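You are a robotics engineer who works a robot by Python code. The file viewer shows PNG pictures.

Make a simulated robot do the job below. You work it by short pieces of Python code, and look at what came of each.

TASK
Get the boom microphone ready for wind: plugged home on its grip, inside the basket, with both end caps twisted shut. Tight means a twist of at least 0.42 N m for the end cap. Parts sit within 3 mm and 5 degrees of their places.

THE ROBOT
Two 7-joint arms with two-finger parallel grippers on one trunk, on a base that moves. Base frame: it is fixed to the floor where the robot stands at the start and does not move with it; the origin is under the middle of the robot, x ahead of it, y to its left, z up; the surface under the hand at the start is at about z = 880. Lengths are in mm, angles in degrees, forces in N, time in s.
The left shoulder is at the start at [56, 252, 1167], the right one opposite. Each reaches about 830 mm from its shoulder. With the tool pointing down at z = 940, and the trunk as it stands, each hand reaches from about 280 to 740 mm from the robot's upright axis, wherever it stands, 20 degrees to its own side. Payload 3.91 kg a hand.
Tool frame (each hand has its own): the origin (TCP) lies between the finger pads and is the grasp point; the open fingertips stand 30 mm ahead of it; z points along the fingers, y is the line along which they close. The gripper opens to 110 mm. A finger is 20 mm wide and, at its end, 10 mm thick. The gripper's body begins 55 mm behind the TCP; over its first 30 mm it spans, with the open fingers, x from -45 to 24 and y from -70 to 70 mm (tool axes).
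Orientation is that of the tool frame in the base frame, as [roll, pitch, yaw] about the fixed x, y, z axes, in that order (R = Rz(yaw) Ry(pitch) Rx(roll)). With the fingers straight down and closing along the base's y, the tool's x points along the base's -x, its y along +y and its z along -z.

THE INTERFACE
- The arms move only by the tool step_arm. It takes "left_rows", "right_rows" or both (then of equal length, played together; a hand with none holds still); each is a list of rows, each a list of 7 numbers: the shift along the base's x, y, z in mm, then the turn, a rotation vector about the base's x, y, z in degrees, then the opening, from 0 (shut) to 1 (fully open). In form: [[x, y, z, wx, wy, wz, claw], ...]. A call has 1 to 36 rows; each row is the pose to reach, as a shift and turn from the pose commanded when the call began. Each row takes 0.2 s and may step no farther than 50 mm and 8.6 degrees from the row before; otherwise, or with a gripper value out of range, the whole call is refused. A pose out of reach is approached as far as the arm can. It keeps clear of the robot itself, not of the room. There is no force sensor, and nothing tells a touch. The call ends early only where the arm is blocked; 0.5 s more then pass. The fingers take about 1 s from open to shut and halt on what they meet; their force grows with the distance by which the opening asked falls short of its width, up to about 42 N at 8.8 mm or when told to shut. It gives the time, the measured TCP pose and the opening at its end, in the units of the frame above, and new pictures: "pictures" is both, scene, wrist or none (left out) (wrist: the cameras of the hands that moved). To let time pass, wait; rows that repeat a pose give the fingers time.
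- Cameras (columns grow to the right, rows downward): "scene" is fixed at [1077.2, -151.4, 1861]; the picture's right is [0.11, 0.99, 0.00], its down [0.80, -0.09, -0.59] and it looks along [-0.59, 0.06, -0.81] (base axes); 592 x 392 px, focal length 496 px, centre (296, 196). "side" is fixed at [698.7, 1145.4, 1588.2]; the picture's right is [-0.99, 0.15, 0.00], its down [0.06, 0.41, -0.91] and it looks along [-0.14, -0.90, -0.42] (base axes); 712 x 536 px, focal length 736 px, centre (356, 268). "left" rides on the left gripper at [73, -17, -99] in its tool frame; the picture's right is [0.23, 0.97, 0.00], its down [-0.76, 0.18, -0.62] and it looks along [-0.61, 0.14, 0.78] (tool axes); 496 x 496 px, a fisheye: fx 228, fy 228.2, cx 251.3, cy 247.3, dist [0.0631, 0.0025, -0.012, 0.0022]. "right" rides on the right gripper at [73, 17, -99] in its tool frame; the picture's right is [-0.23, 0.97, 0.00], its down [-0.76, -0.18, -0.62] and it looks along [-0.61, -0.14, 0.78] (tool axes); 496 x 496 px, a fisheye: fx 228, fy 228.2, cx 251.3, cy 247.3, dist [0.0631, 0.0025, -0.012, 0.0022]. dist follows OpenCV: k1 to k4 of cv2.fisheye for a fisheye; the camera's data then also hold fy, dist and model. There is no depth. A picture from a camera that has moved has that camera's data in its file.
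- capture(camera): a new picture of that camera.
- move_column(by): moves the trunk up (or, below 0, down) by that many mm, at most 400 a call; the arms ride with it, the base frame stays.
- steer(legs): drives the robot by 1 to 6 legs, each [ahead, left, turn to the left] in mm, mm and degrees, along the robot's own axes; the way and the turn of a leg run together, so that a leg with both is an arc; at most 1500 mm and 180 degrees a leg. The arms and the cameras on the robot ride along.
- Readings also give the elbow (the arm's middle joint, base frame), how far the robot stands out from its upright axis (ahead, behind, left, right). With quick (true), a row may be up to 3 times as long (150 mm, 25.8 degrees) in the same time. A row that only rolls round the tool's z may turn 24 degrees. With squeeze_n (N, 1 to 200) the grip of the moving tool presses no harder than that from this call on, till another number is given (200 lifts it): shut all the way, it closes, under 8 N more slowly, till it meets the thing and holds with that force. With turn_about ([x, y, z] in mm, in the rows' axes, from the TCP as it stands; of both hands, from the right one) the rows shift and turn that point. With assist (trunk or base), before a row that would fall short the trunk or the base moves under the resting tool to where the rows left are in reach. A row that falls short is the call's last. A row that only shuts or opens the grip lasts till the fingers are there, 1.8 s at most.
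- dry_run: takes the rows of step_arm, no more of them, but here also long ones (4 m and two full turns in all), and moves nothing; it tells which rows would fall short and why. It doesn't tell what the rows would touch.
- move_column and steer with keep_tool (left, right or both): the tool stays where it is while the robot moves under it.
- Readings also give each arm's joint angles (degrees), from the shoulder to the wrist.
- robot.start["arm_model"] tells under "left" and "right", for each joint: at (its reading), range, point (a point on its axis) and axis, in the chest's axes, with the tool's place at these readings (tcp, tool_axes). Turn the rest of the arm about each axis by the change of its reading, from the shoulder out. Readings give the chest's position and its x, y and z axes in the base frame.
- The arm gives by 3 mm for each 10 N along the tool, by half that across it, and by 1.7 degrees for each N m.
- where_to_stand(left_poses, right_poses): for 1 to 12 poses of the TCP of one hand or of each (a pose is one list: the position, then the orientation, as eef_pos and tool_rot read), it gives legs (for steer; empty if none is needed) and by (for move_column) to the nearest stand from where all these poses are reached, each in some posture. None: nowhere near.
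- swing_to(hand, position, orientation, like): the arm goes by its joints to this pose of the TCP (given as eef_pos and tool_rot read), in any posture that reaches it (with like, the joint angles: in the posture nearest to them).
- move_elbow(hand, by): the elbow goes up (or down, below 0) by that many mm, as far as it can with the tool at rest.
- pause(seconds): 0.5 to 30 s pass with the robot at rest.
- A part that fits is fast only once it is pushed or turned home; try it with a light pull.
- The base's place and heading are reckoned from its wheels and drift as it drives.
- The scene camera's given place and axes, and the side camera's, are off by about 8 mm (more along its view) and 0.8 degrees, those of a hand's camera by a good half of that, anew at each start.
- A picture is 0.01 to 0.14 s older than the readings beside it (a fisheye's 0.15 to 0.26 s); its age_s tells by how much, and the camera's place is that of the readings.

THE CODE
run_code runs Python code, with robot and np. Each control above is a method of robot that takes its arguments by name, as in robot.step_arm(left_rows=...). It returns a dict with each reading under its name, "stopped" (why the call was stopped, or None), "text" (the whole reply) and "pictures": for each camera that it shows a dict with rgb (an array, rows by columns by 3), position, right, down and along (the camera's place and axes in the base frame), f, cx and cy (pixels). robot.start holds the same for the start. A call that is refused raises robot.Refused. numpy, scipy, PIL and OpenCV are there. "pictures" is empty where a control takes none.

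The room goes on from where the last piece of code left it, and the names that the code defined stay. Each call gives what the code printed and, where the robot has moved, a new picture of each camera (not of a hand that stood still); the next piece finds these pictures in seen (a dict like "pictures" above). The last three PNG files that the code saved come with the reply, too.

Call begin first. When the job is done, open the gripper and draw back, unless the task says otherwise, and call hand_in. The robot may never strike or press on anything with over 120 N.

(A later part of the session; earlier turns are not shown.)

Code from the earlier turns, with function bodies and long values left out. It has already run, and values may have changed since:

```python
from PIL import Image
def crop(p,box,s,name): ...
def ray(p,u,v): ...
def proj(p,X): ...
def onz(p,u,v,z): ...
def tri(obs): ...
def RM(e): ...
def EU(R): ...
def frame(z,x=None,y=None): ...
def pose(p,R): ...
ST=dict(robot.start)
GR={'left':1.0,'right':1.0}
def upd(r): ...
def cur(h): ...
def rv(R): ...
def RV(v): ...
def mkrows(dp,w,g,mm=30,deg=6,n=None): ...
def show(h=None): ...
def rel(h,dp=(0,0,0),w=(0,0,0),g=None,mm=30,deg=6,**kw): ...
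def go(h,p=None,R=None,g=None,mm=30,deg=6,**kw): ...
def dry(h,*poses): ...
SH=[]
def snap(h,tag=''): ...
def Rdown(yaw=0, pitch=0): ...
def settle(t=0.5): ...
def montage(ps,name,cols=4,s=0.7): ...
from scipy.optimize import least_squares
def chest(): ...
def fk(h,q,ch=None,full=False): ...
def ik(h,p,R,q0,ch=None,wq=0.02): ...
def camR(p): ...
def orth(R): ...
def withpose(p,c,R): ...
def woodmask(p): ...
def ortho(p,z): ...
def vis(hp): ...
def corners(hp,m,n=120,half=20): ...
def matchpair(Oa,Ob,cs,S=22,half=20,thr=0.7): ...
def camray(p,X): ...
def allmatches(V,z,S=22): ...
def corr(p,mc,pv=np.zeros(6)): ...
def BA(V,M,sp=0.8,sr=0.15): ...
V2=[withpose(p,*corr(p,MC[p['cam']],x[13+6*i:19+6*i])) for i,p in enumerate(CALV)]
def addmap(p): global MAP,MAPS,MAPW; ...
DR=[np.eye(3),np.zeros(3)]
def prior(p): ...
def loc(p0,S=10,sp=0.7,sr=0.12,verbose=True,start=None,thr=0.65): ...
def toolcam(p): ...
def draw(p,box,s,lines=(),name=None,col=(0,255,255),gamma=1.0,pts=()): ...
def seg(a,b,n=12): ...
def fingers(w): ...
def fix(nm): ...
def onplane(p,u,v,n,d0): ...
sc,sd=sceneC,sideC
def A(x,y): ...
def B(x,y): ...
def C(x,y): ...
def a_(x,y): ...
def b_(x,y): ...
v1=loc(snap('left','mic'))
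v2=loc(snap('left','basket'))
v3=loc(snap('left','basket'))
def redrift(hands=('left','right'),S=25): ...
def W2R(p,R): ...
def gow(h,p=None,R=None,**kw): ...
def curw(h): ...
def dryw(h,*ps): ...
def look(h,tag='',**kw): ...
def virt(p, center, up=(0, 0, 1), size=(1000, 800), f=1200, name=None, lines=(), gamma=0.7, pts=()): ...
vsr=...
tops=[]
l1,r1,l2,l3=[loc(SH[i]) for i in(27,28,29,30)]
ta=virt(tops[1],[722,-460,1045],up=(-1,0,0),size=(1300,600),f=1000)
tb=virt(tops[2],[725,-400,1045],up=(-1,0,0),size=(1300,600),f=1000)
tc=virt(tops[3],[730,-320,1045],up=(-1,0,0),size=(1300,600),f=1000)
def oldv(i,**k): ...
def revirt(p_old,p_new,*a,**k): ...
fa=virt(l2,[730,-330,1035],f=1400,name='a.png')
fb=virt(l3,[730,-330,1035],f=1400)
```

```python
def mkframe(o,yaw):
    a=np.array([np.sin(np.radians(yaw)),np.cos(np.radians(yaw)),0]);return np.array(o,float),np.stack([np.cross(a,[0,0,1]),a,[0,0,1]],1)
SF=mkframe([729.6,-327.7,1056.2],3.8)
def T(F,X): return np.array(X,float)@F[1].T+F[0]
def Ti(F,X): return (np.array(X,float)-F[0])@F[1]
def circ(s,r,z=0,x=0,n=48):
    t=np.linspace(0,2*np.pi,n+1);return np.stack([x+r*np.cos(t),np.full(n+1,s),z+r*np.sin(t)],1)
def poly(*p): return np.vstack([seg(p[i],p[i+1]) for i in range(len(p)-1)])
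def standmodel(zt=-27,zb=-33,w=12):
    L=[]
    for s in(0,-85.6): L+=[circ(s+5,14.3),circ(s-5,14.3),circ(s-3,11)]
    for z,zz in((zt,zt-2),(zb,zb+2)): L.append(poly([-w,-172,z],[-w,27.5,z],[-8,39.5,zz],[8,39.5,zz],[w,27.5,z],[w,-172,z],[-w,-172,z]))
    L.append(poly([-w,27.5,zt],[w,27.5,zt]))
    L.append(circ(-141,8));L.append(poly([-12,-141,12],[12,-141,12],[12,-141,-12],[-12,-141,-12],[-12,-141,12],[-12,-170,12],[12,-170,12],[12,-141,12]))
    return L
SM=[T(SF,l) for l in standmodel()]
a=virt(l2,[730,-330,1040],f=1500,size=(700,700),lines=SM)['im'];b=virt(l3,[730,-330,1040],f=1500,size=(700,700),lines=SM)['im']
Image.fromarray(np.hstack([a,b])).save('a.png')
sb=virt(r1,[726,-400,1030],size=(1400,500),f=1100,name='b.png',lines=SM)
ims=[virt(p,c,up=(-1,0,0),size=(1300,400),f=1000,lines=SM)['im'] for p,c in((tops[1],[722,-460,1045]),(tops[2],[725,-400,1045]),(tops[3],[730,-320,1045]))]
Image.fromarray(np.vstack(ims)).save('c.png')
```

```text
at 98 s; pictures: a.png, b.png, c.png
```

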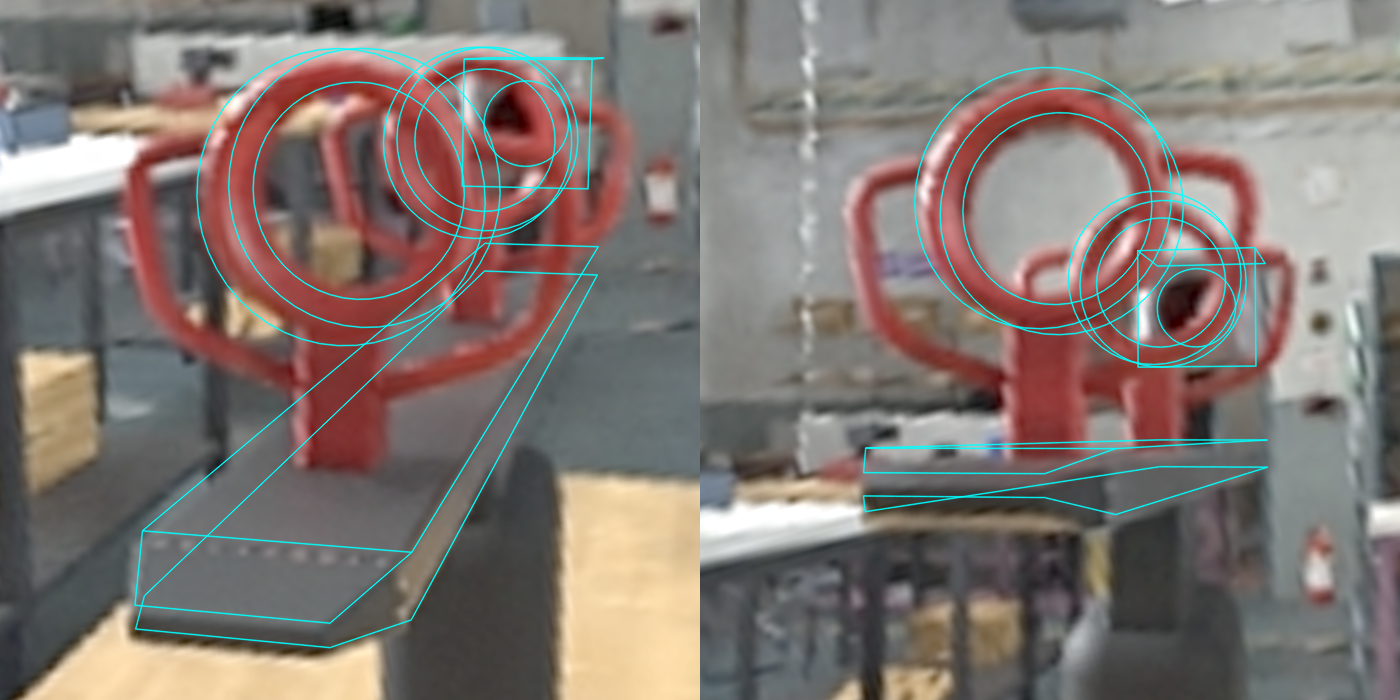

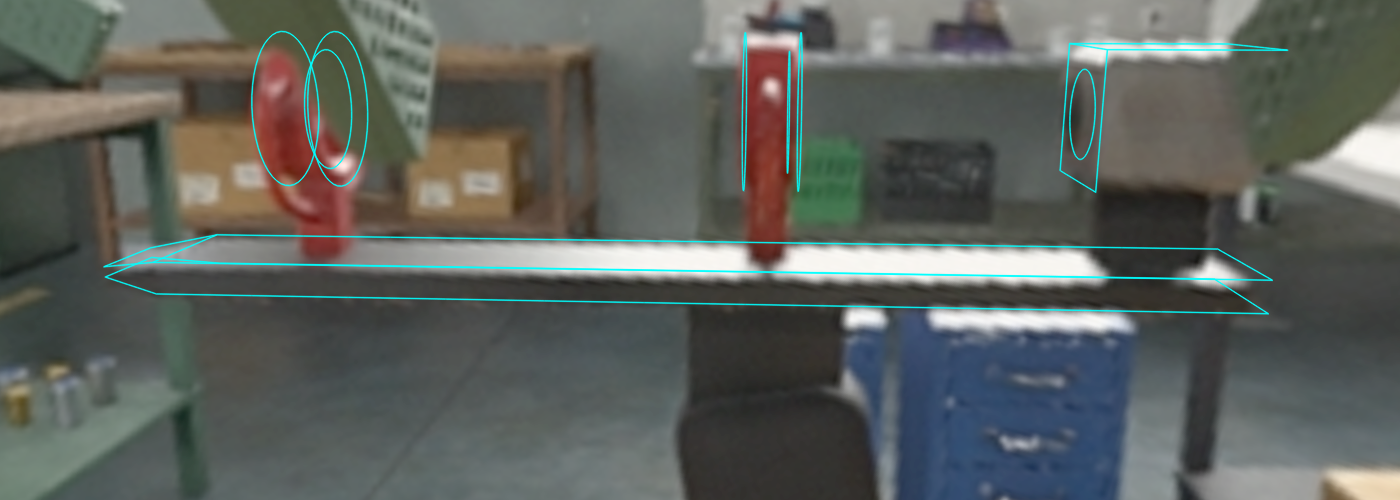

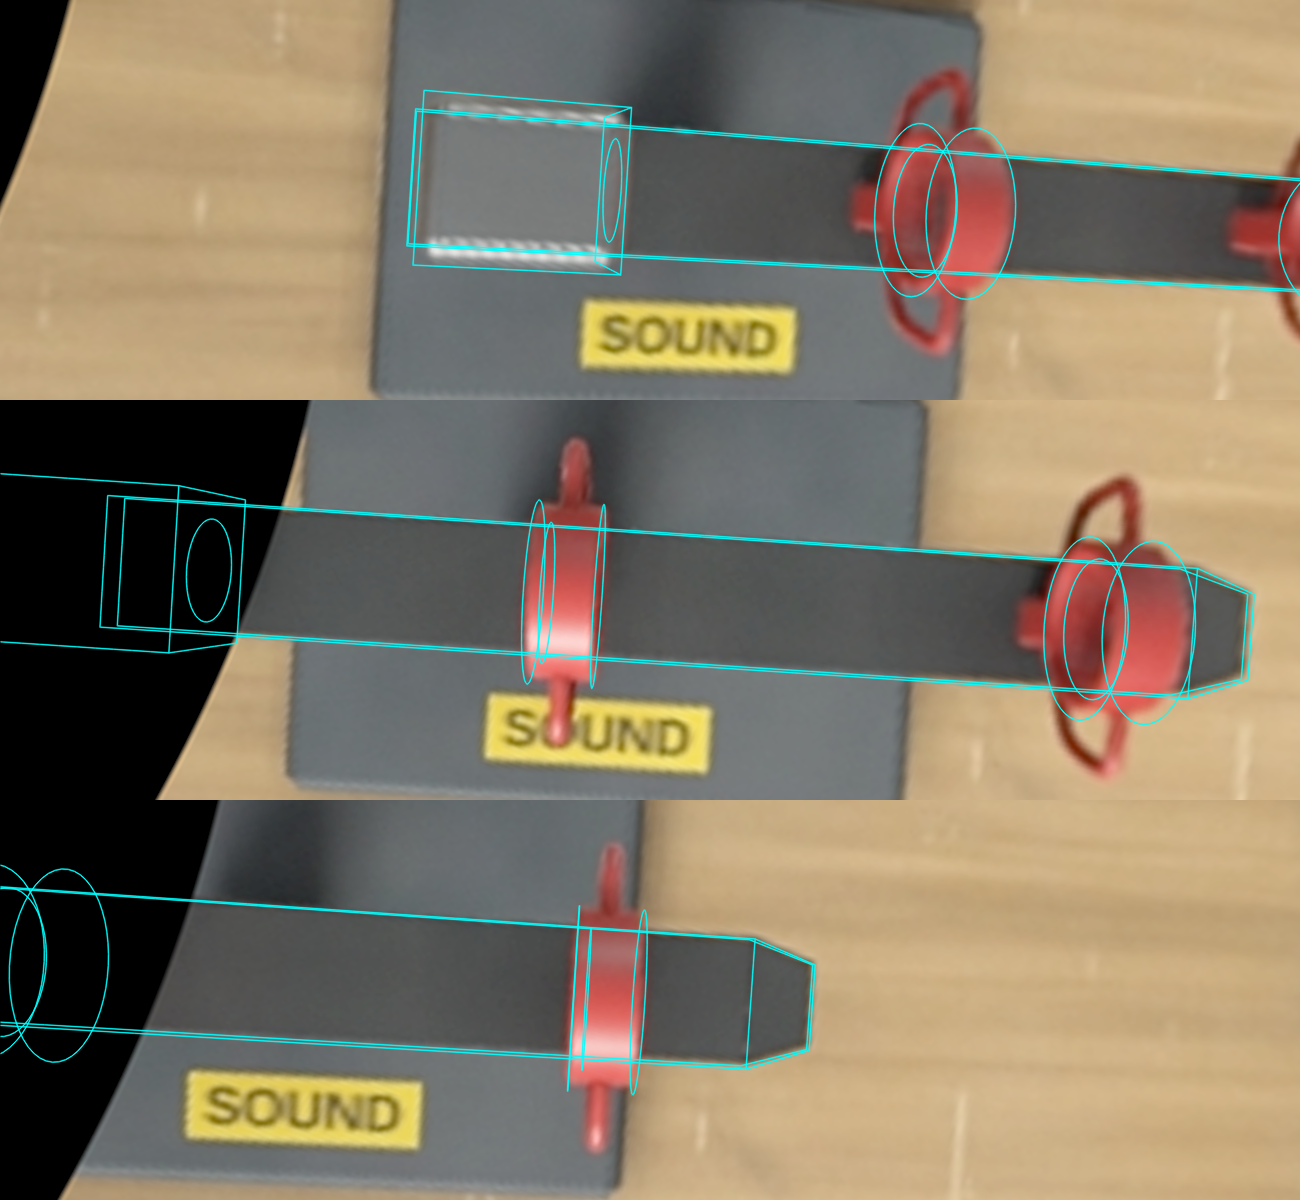

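```python
SF=mkframe([729.6,-327.7,1055.7],3.8)
from scipy.ndimage import map_coordinates
def sil(p,A_,B_,r,n=30):
    X=seg(A_,B_,n);a=(np.array(B_,float)-A_);a/=np.linalg.norm(a)
    v=p['position']-X[0];v-=a*(v@a);d=np.linalg.norm(v);v/=d;u=np.cross(a,v);c=r/d;s_=np.sqrt(1-c*c)
    return [X+r*(c*v+s_*u),X+r*(c*v-s_*u)]
def ring(c,a,r,n=48,t0=0,t1=360):
    a=np.array(a,float)/np.linalg.norm(a);u=np.cross(a,[0,0,1]) if abs(a[2])<0.95 else np.cross(a,[0,1,0]);u/=np.linalg.norm(u);v=np.cross(u,a)
    t=np.radians(np.linspace(t0,t1,n+1));return np.array(c)+r*(np.cos(t)[:,None]*u+np.sin(t)[:,None]*v)
def edges(p,L,W=4,minc=12):
    uv=proj(p,L);tg=np.gradient(uv,axis=0);tg/=np.linalg.norm(tg,axis=1)[:,None]+1e-9;nr=np.stack([-tg[:,1],tg[:,0]],1)
    ds=np.arange(-W-1,W+1.01,0.25);img=p['rgb'].astype(np.float32)
    prof=0
    for k in(-1,0,1):
        S_=uv[:,None,:]+ds[None,:,None]*nr[:,None,:]+k*tg[:,None,:]
        prof=prof+np.stack([map_coordinates(img[...,c],[S_[...,1],S_[...,0]],order=1,mode='nearest') for c in range(3)],-1)/3
    g=np.linalg.norm(prof[:,8:]-prof[:,:-8],axis=-1);dd=ds[4:-4]
    i=np.argmax(g,1);gm=g.max(1);off=np.zeros(len(uv))
    for k in range(len(uv)):
        lo,hi=max(0,i[k]-5),i[k]+6;w=np.maximum(g[k,lo:hi]-0.6*gm[k],0);off[k]=(w@dd[lo:hi])/(w.sum()+1e-9)
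    ok=(gm>minc)&(i>0)&(i<len(dd)-1)&(uv[:,0]>3)&(uv[:,1]>3)&(uv[:,0]<img.shape[1]-4)&(uv[:,1]<img.shape[0]-4)
    if p.get('model')=='fisheye': ok&=(np.hypot(uv[:,0]-p['cx'],uv[:,1]-p['cy'])<250)&(uv[:,1]<300)
    return uv+off[:,None]*nr,nr,ok
def efit(model,x0,sig,Ws=(5,3,2),verbose=True,minc=12):
    # model(x)-> list of (picture, polyline)
    x0=np.array(x0,float);x=x0.copy();sig=np.array(sig,float)
    for W in Ws:
        E=[edges(p,L,W,minc) for p,L in model(x)]
        def g(x): return np.concatenate([(((proj(p,L)-e)*n).sum(1))[ok] for (p,L),(e,n,ok) in zip(model(x),E)])
        def f(x):
            e=g(x)/(0.25*W); return np.r_[np.sign(e)*np.sqrt(np.log1p(e**2)),(x-x0)/sig]
        x=least_squares(lambda x:np.r_[g(x),(x-x0)/sig],x,loss='soft_l1').x
        x=least_squares(f,x).x
    if verbose: e=g(x);print('efit',np.round(x,2).tolist(),'n',len(e),'med',round(float(np.median(np.abs(e))),2))
    return x
LV=[V2[0],V2[2],V2[3],V2[5],v1,v2,v3,sideC,sceneC]
def micm(x):
    A_=np.array([580,309.4+x[0],x[1]]);B_=np.array([760,265.2+x[2],x[3]])
    return [(p,L) for p in (V2[0],V2[3],v1,v2,v3,sideC,sceneC) for L in sil(p,A_,B_,x[4])]
xm=efit(micm,[0,905.5,0,905.5,9.7],[3,3,3,3,2])
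mA=np.array([580,309.4+xm[0],xm[1]]);mB=np.array([760,265.2+xm[2],xm[3]]);md=(mB-mA)/np.linalg.norm(mB-mA)
def miclines(p,plug,d,r=9.5,rp=7,Lp=14,L=222):
    return sil(p,plug+d*Lp,plug+d*L,r)+sil(p,plug,plug+d*Lp,rp,3)+[ring(plug,d,rp),ring(plug+d*Lp,d,r),ring(plug+d*L,d,r)]
mplug=mA-md*26.5
a=virt(V2[0],mplug+md*90,up=np.cross(md,[0,0,1]),size=(1400,300),f=1400,lines=miclines(V2[0],mplug,md,xm[4]))['im']
b=virt(v1,mplug+md*100,up=np.cross(md,[0,0,1]),size=(1400,300),f=1100,lines=miclines(v1,mplug,md,xm[4]))['im']
c=virt(sideC,mplug+md*110,size=(1400,300),f=6000,lines=miclines(sideC,mplug,md,xm[4]))['im']
Image.fromarray(np.vstack([a,b,c])).save('a.png')
```

```text
efit [-0.59, 904.35, -0.14, 904.29, 9.11] n 367 med 0.22
at 98 s; pictures: a.png
```

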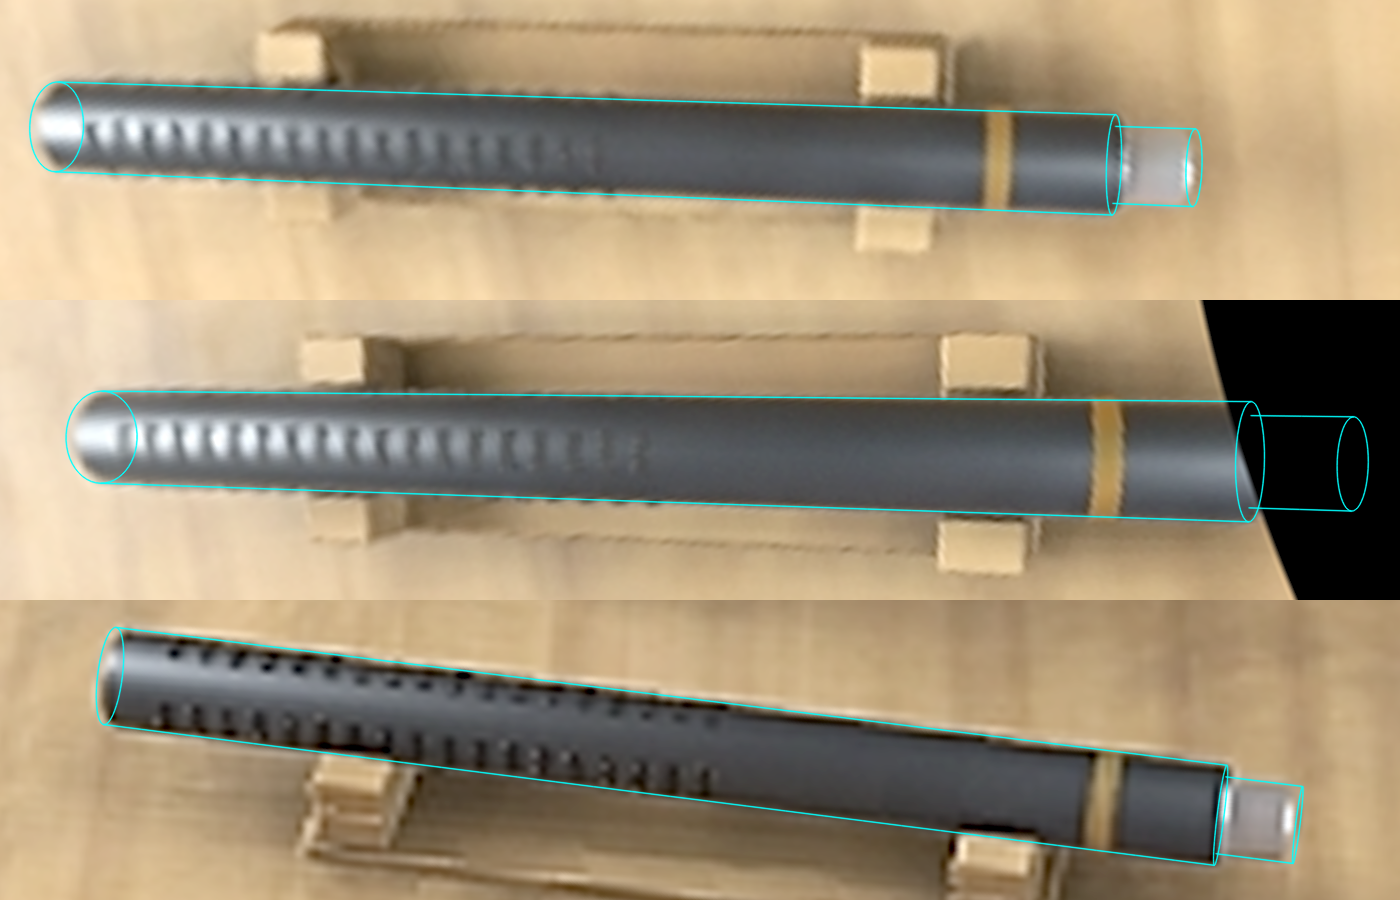

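```python
l25=loc(SH[25]);
print(onz(sc,316,325,922),onz(sc,450,298,922))
def basm(x):
    A_=np.array([x[0],x[1],x[2]]);B_=np.array([x[3],x[4],x[2]]);d=(B_-A_)/np.linalg.norm(B_-A_)
    out=[(p,L) for p in (l25,sceneC,sideC) for L in sil(p,A_+d*10,B_-d*10,x[5])]
    out+=[(p,L) for p in (v2,v3) for L in sil(p,B_-d*120,B_-d*5,x[5])]
    out+=[(v2,ring(B_,d,x[5],t0=160,t1=250)),(v2,ring(B_,d,x[5],t0=290,t1=380)),(v3,ring(B_,d,x[5],t0=160,t1=250)),(v3,ring(B_,d,x[5],t0=290,t1=380))]
    out+=[(l25,ring(A_,d,x[5],t0=60,t1=170)),(sceneC,ring(B_,d,x[5],t0=20,t1=130))]
    return out
xb=efit(basm,[708,-68,921,664,196,40],[5,5,3,5,5,3],Ws=(8,5,3,2))
bA=np.array([xb[0],xb[1],xb[2]]);bB=np.array([xb[3],xb[4],xb[2]]);bd=(bB-bA)/np.linalg.norm(bB-bA);print(np.linalg.norm(bB-bA),np.degrees(np.arctan2(bd[0],bd[1])))
def baslines(p,A_,B_,r):
    d=B_-A_; return sil(p,A_,B_,r)+[ring(A_,d,r),ring(B_,d,r)]
a=virt(v3,bB-bd*10,size=(700,700),f=950,lines=baslines(v3,bA,bB,xb[5]),gamma=0.5)['im']
b=virt(v2,bB-bd*10,size=(700,700),f=1100,lines=baslines(v2,bA,bB,xb[5]),gamma=0.5)['im']
Image.fromarray(np.hstack([a,b])).save('a.png')
a=virt(l25,(bA+bB)/2,up=(1,0,0),size=(1400,500),f=1500,lines=baslines(l25,bA,bB,xb[5]))['im']
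b=virt(sceneC,(bA+bB)/2,up=(1,0,0),size=(1400,500),f=4400,lines=baslines(sceneC,bA,bB,xb[5]))['im']
Image.fromarray(np.vstack([a,b])).save('b.png')
```

```text
loc 25 left n 178 d [-0.4 -0.3 -1.2 -0.  -0.1 -0. ] med 0.08
[702.  -69.5 922. ] [672. 209. 922.]
efit [707.69, -66.78, 921.21, 670.3, 199.76, 38.93] n 562 med 0.24
269.1540346817321 -7.985738827617381
at 98 s; pictures: a.png, b.png
```

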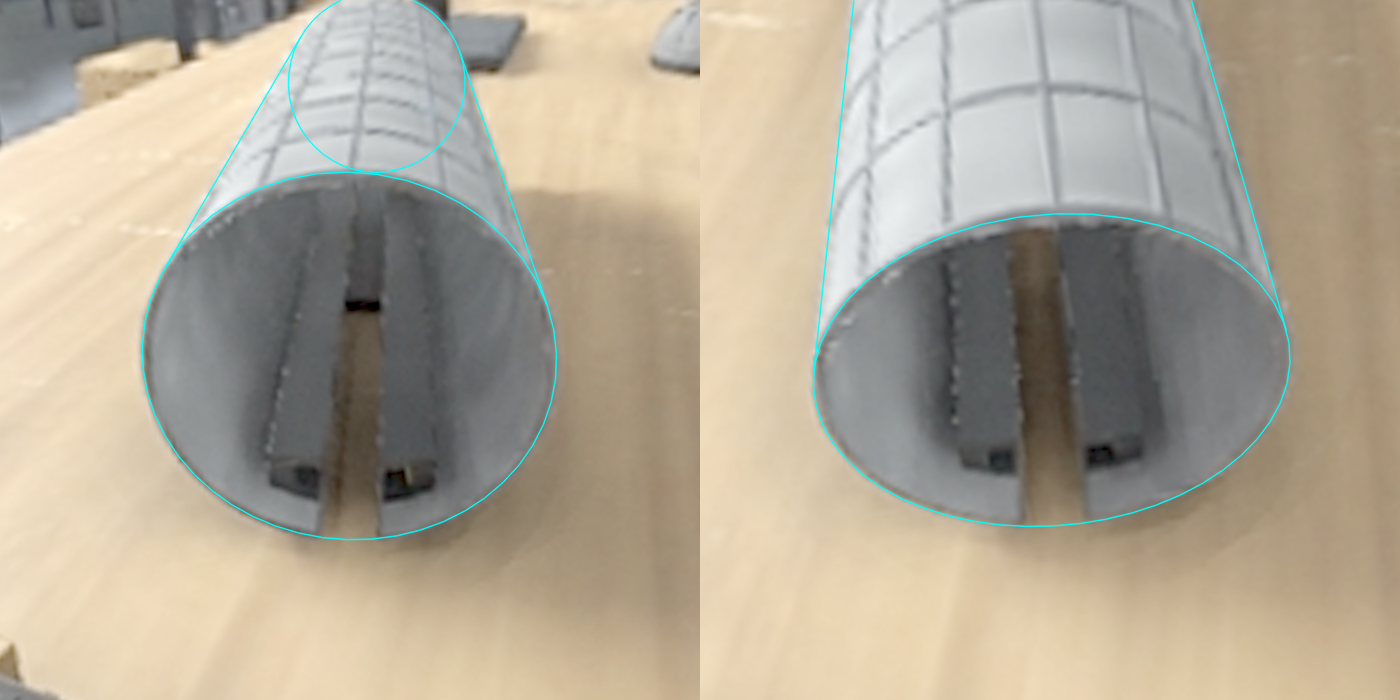

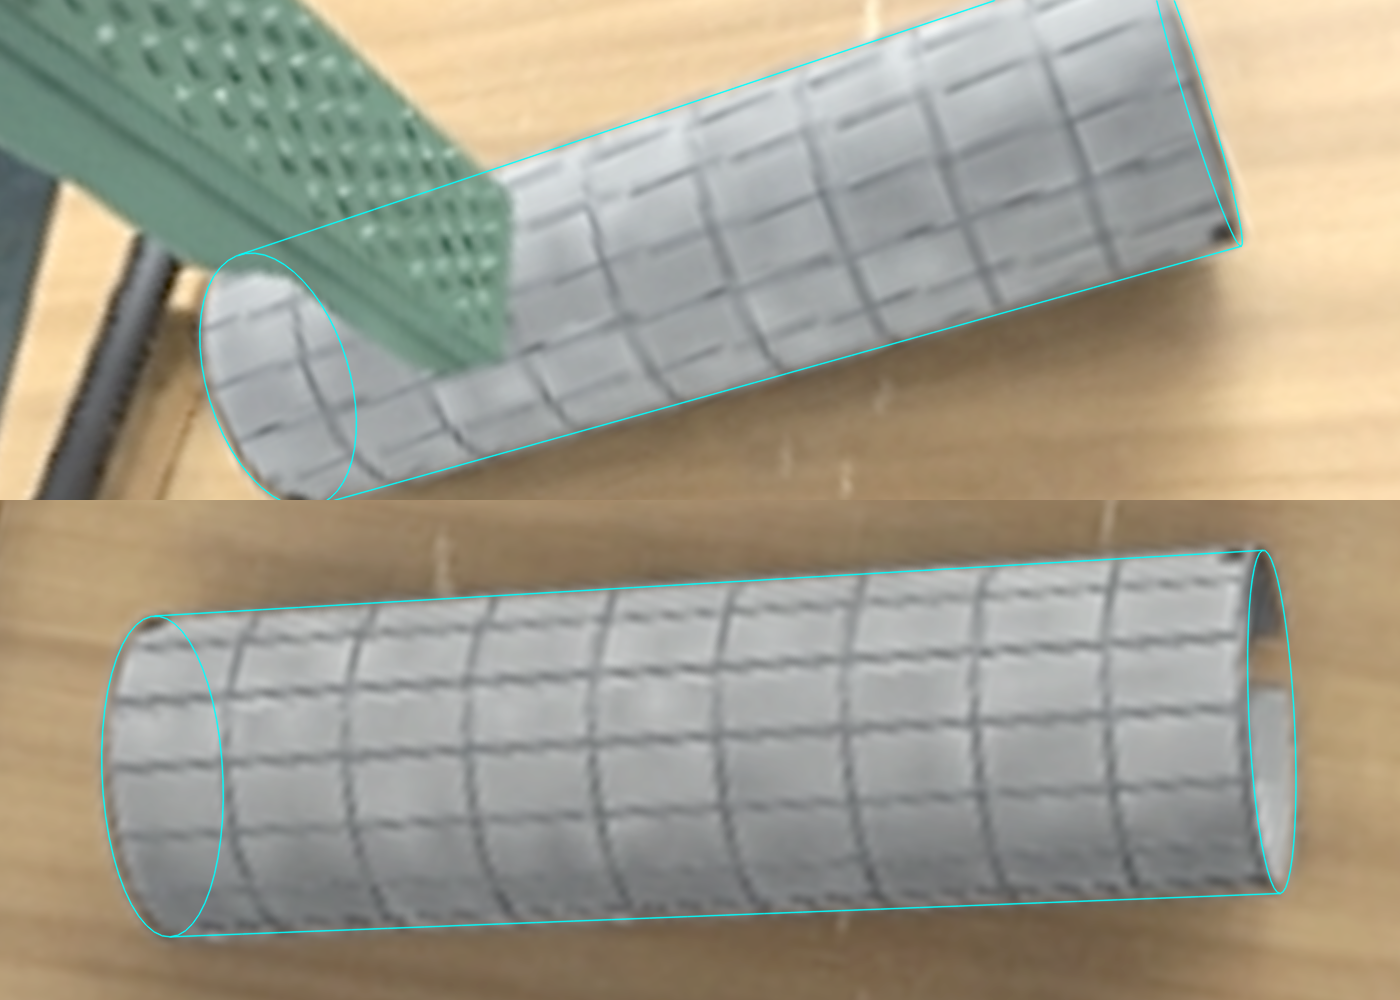

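```python
vv=virt(v3,bB-bd*10,size=(700,700),f=950)
for z in(882,884,886):
    X=onz(vv,362,311,z);print(z,(bB-X)@bd)
gow('left',[600,200,1150],Rdown(-14,0),mm=40,deg=8)
a1=([715,-110,1110],Rdown(98,30));a2=([712,-40,1010],Rdown(98,50))
t=dryw('right',a1,a2);print(t)
if 'every' in t:
    gow('right',*a1);gow('right',*a2,mm=20);rb=look('right','basket');show('right')
    virt(rb,bA+bd*10,size=(900,900),f=1100,lines=baslines(rb,bA,bB,xb[5]),gamma=0.45,name='a.png')
```

```text
882 114.9260191195504
884 110.5194605988202
886 106.11290207809009
right hand would fall short: row 1, 2 (row 1: the arm would meet the robot's body; short by 143.0 mm and 30.0 degrees; no clear posture reaches the last pose from here; it does with the base 100.0 mm ahead and 0.0 to the left; it does with the tool turned by [3.0, -19.0, -23.0] degrees about the base axes; with assist the robot looks for a place from which the rows are in reach)
at 99 s; pictures: scene, left, side
```

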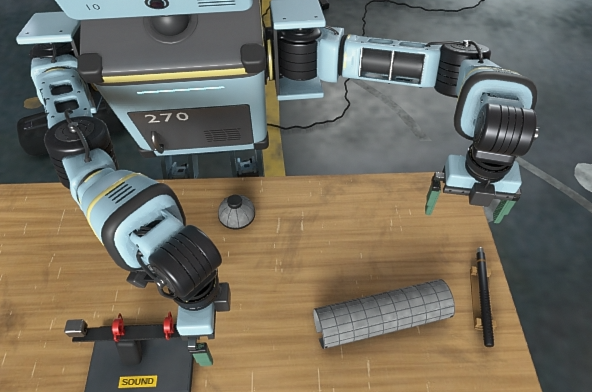

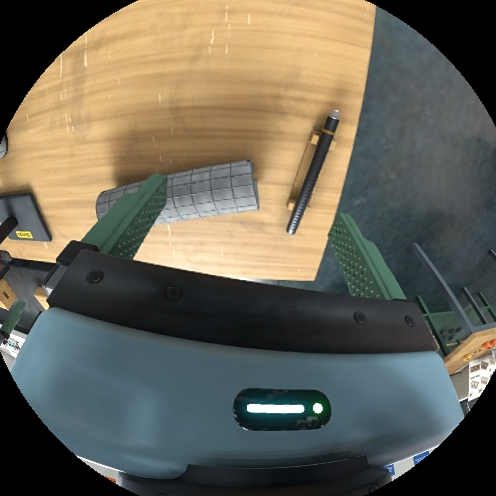

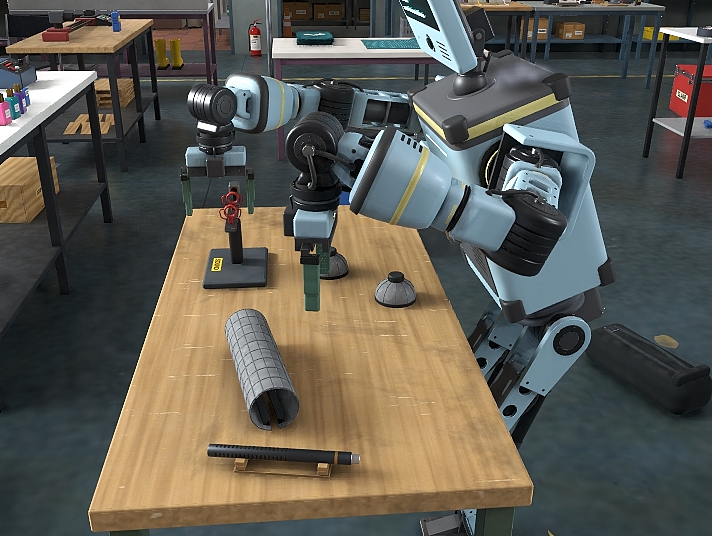

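```python
a1=([715,-190,1120],Rdown(90,25))
t=dryw('right',a1);print(t)
if 'every' in t:
    gow('right',*a1);rb=look('right','basket');show('right')
else: rb=tops[3]
virt(rb,bA+bd*10,size=(800,800),f=2200,lines=baslines(rb,bA,bB,xb[5]),gamma=0.45,name='a.png');
```

```text
every row is in reach
loc 35 right n 135 d [-1.  -0.8  1.4  0.  -0.1  0. ] med 0.13
right [ 716.3 -194.1 1119.4] [-179.8   25.1  -90.2] w 109.9 q [118.1  -2.9 -81.2  53.  104.1 -79.8 -33.4] elb [ 520.8 -511.  1234.8]
at 101 s; pictures: scene, right, side, a.png
```

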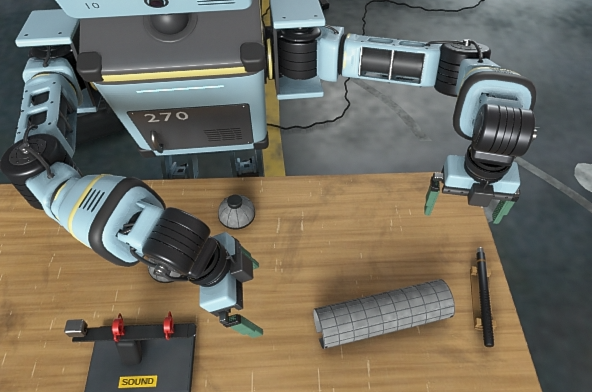

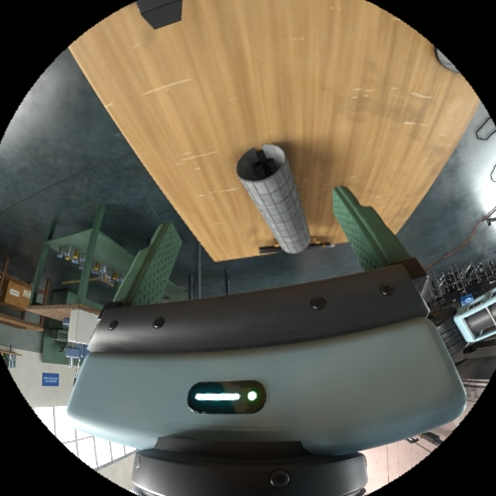

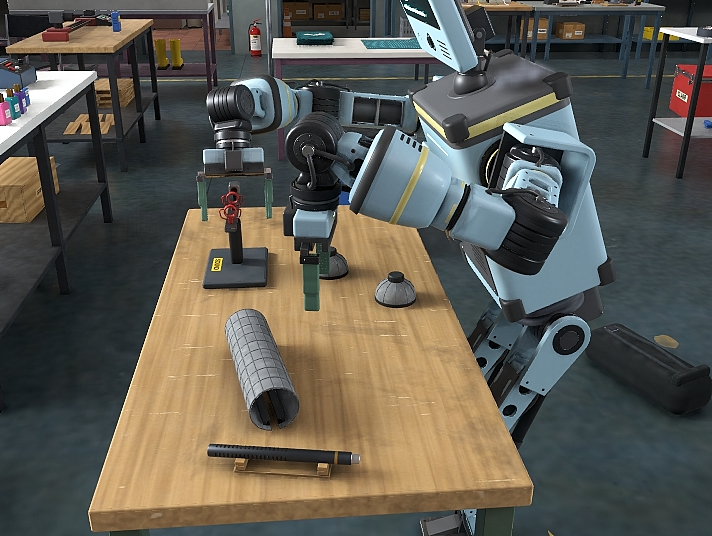

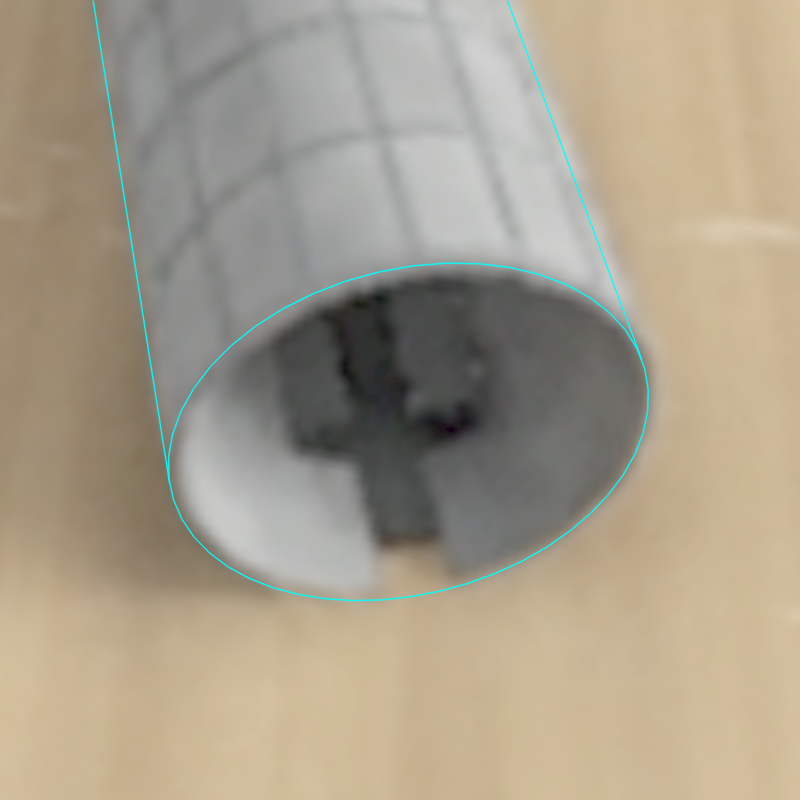

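```python
gow('right',[640,-380,1180],Rdown(60,10),mm=40,deg=8);gow('right',[580,-560,1180],Rdown(0,0),mm=40,deg=8)
gow('left',[590,80,1150],Rdown(-14,0),mm=40,deg=8)
r=upd(robot.steer(legs=[[0,220,0]]));print(ST['robot x, y, heading']);settle();redrift()
myaw=np.degrees(np.arctan2(md[1],md[0]));print(myaw,mplug,md)
Rg=Rdown(myaw,-20);gp=mplug+md*145-Rg[:,2]*18
print(gp,dryw('left',(gp+[0,0,80],Rg),(gp,Rg)))
```

```text
[150.5, -86.9, -0.5]
loc 36 left n 153 d [-2.7 -1.1 -0.  -0.   0.1  0.2] med 0.05
loc 37 right n 166 d [-1.9  1.7 -1.2 -0.1 -0.1  0.1] med 0.06
DR [0.0, 0.0, 0.41] [-3.4  0.2  0. ] at stand [-0.9  5.5  0. ]
-13.660584407910157 [554.2 315.1 904.4] [ 1.  -0.2 -0. ]
[701.1 279.4 921.2] every row is in reach
at 110 s; pictures: scene, right, left, side
```

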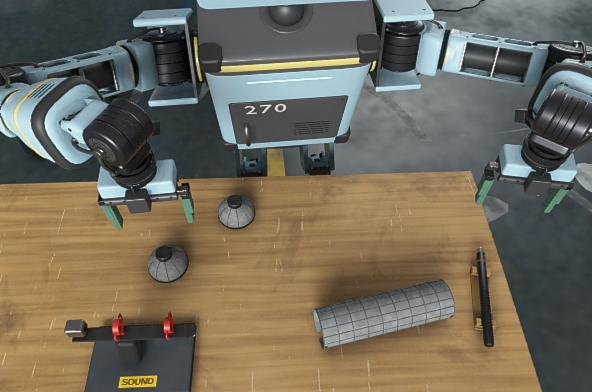

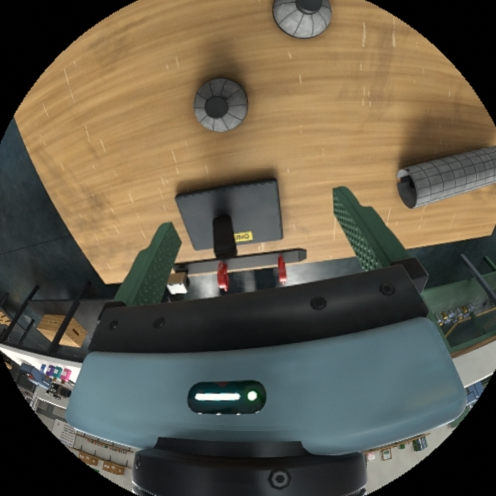

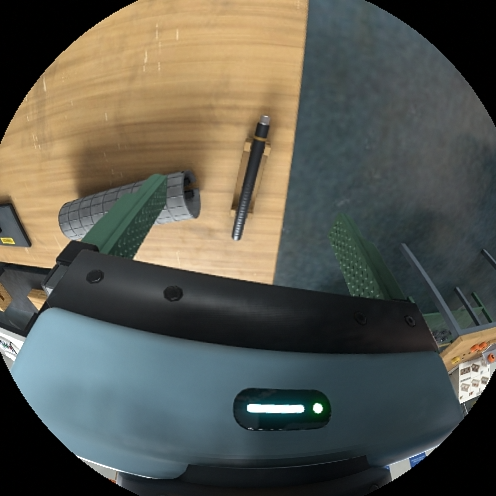

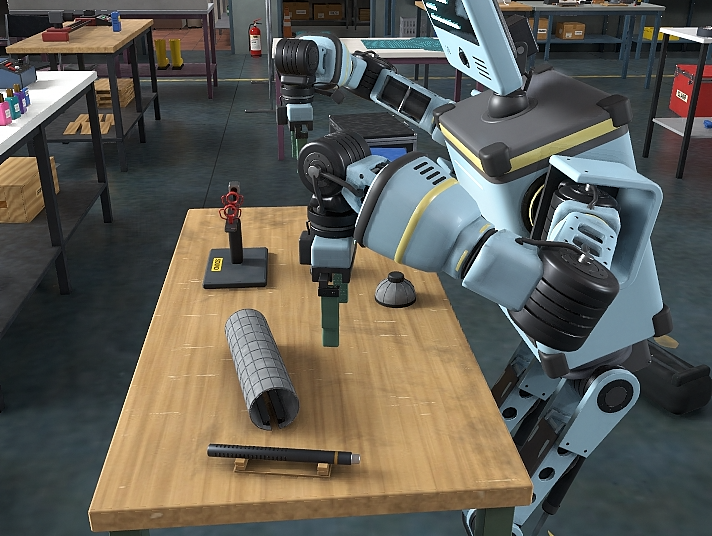

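```python
gow('left',gp+[0,0,90],Rg,g=0.42,mm=35,deg=6)
gow('left',gp+[0,0,35],Rg,mm=20)
q=look('left','mic');tp,tR=q['tool'];print(tp-gp,rv(tR@Rg.T),ST['left_gripper_width'])
draw(q,(130,0,400,290),3.5,miclines(q,mplug,md,9.3)+[(T((tp,tR),l),(255,255,0)) for l in fingers(ST['left_gripper_width'])],name='a.png');
```

```text
loc 38 left n 14 d [-0.4 -1.1 -0.2 -0.1  0.   0. ] med 0.1
[ 0.4 -2.3 34.6] [-0.  -0.1  0.2] 46.5
at 113 s; pictures: scene, left, side, a.png
```

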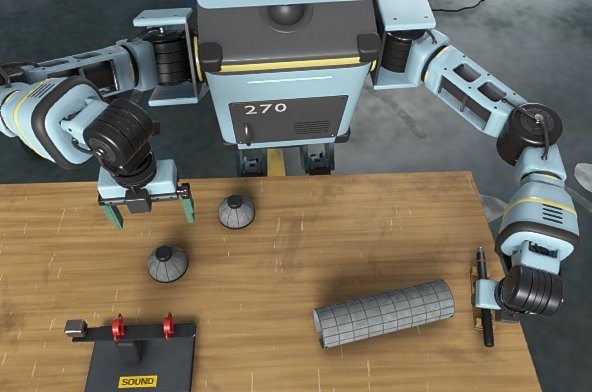

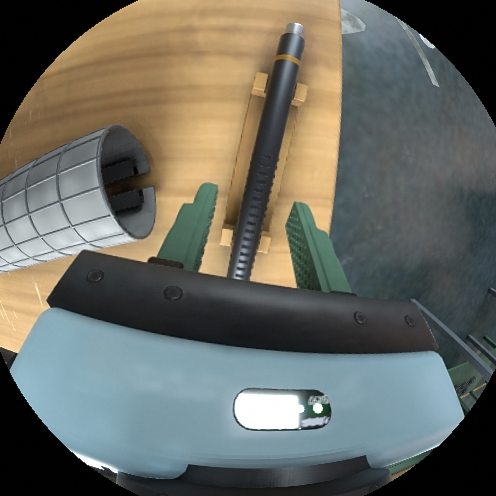

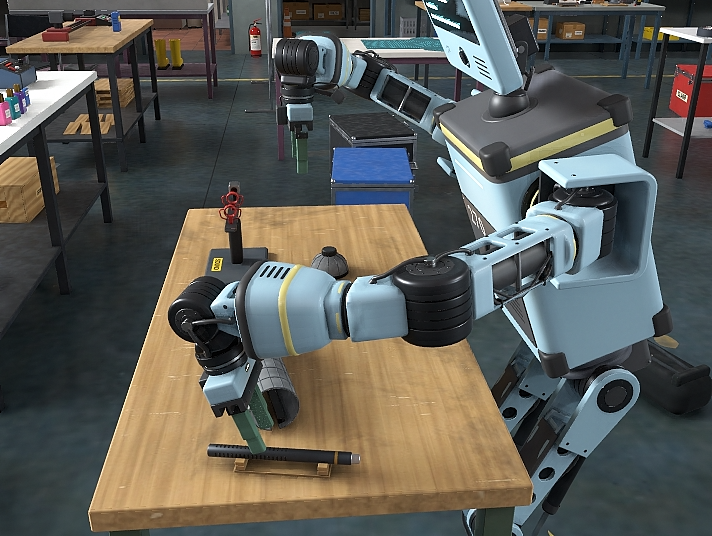

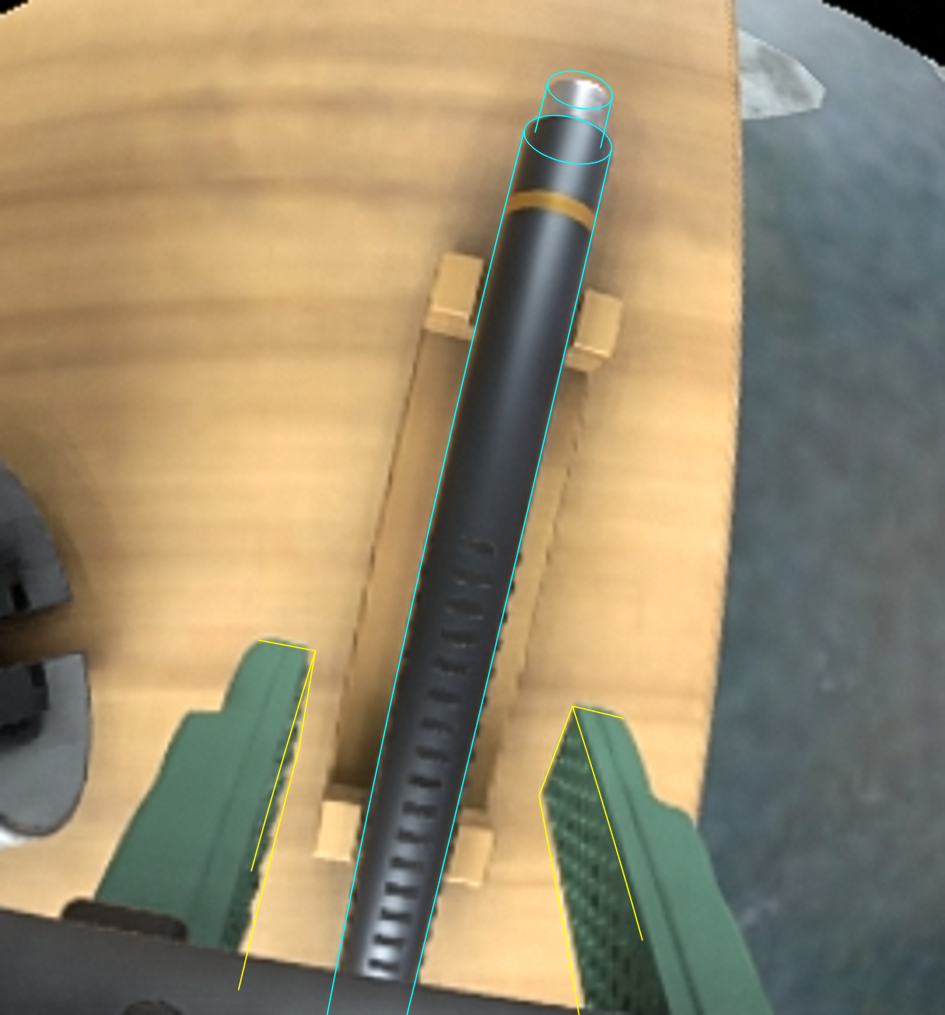

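```python
def relw(h,dp=(0,0,0),w=(0,0,0),**kw): return rel(h,DR[0].T@np.array(dp,float),DR[0].T@np.array(w,float),**kw)
def grip(h,g,n=1,**kw):
    GR[h]=g; r=upd(robot.step_arm(**{h+'_rows':[[0,0,0,0,0,0,float(g)]]*n},**kw)); return ST[h+'_gripper_width']
relw('left',gp-tp+[0,0.3,0],mm=12)
q=look('left','mic');tp,tR=q['tool'];print(tp-gp,rv(tR@Rg.T))
print(grip('left',0.25,2));print(grip('left',0.0,3))
q2=look('left','mic');tp,tR=q2['tool'];print(tp-gp,rv(tR@Rg.T),ST['left_gripper_width'])
draw(q2,(130,0,400,290),3.5,miclines(q2,mplug,md,9.3)+[(T((tp,tR),l),(255,255,0)) for l in fingers(ST['left_gripper_width'])],name='a.png');
```

```text
loc 39 left n 8 d [-0.1 -1.2  0.7 -0.1  0.1  0.1] med 0.07
[-1.7  0.1  0.1] [-0.1 -0.1  0.2]
27.5
17.8
loc 40 left n 9 d [-0.2 -0.4  0.5 -0.   0.  -0. ] med 0.06
[-1.6 -0.   0.2] [0.1 0.4 0.2] 17.8
at 117 s; pictures: scene, left, side, a.png
```

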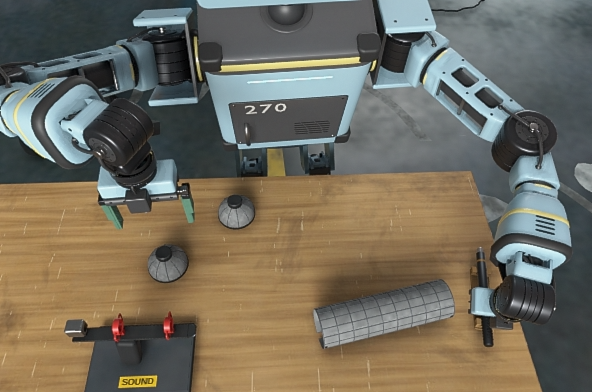

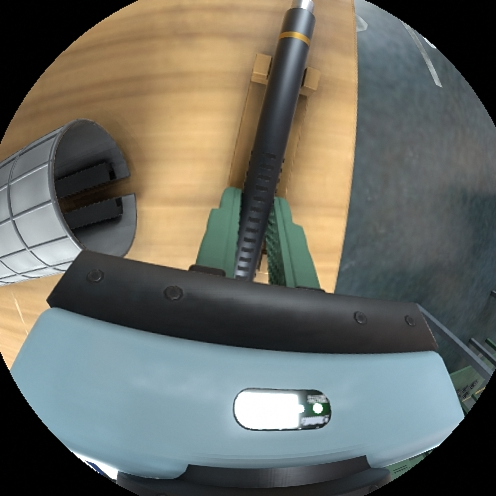

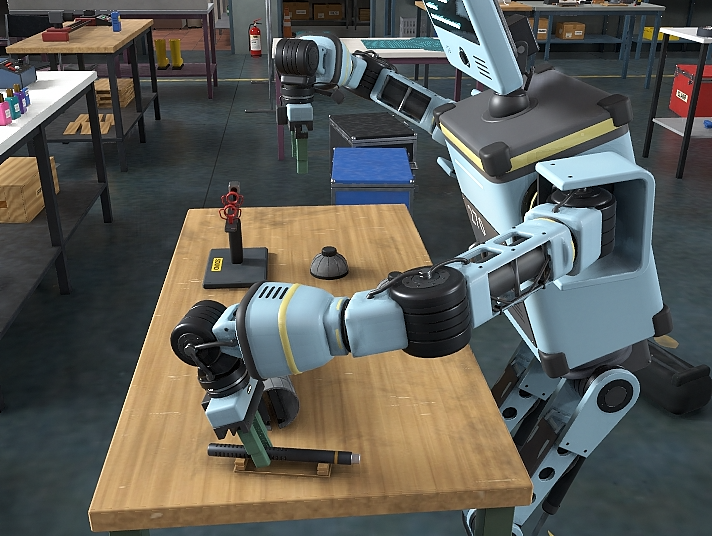

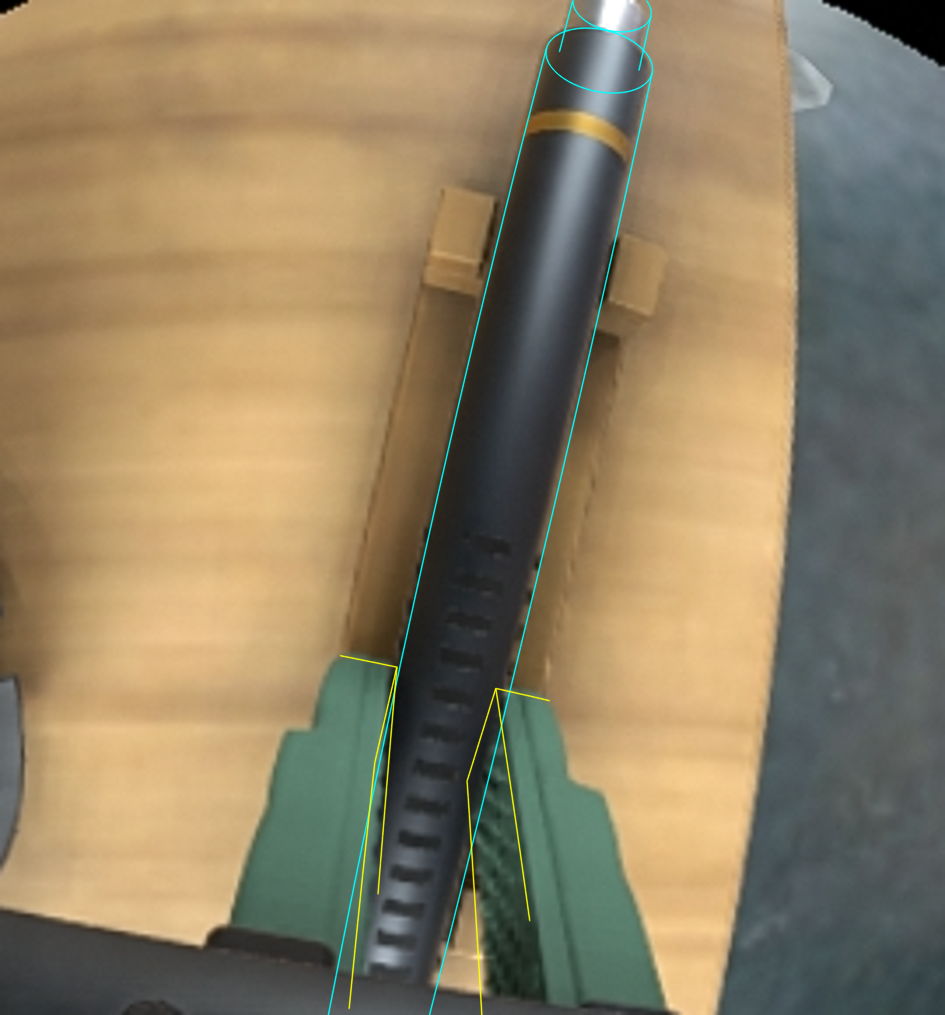

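```python
MH=(Ti((tp,tR),mplug),tR.T@md);print(MH[0],np.round(MH[1],3).tolist())
relw('left',[0,0,25],mm=8);relw('left',[0,0,110],mm=25)
q=look('left','mic');print(ST['left_gripper_width'])
tcq=toolcam(q)
draw(tcq,(130,0,400,290),3.5,miclines(tcq,MH[0],MH[1],9.3),name='a.png');
s1=fix('side');tp,tR=q['tool']
virt(s1,T((tp,tR),MH[0]+MH[1]*110),size=(1400,400),f=5000,lines=miclines(s1,T((tp,tR),MH[0]),tR@MH[1],9.3),name='b.png');
```

```text
[134.3   0.9  68.1] [-0.938, -0.003, -0.348]
loc 41 left n 77 d [-0.8 -0.6 -0.6 -0.1  0.1 -0. ] med 0.05
17.8
at 120 s; pictures: scene, left, side, a.png, b.png
```

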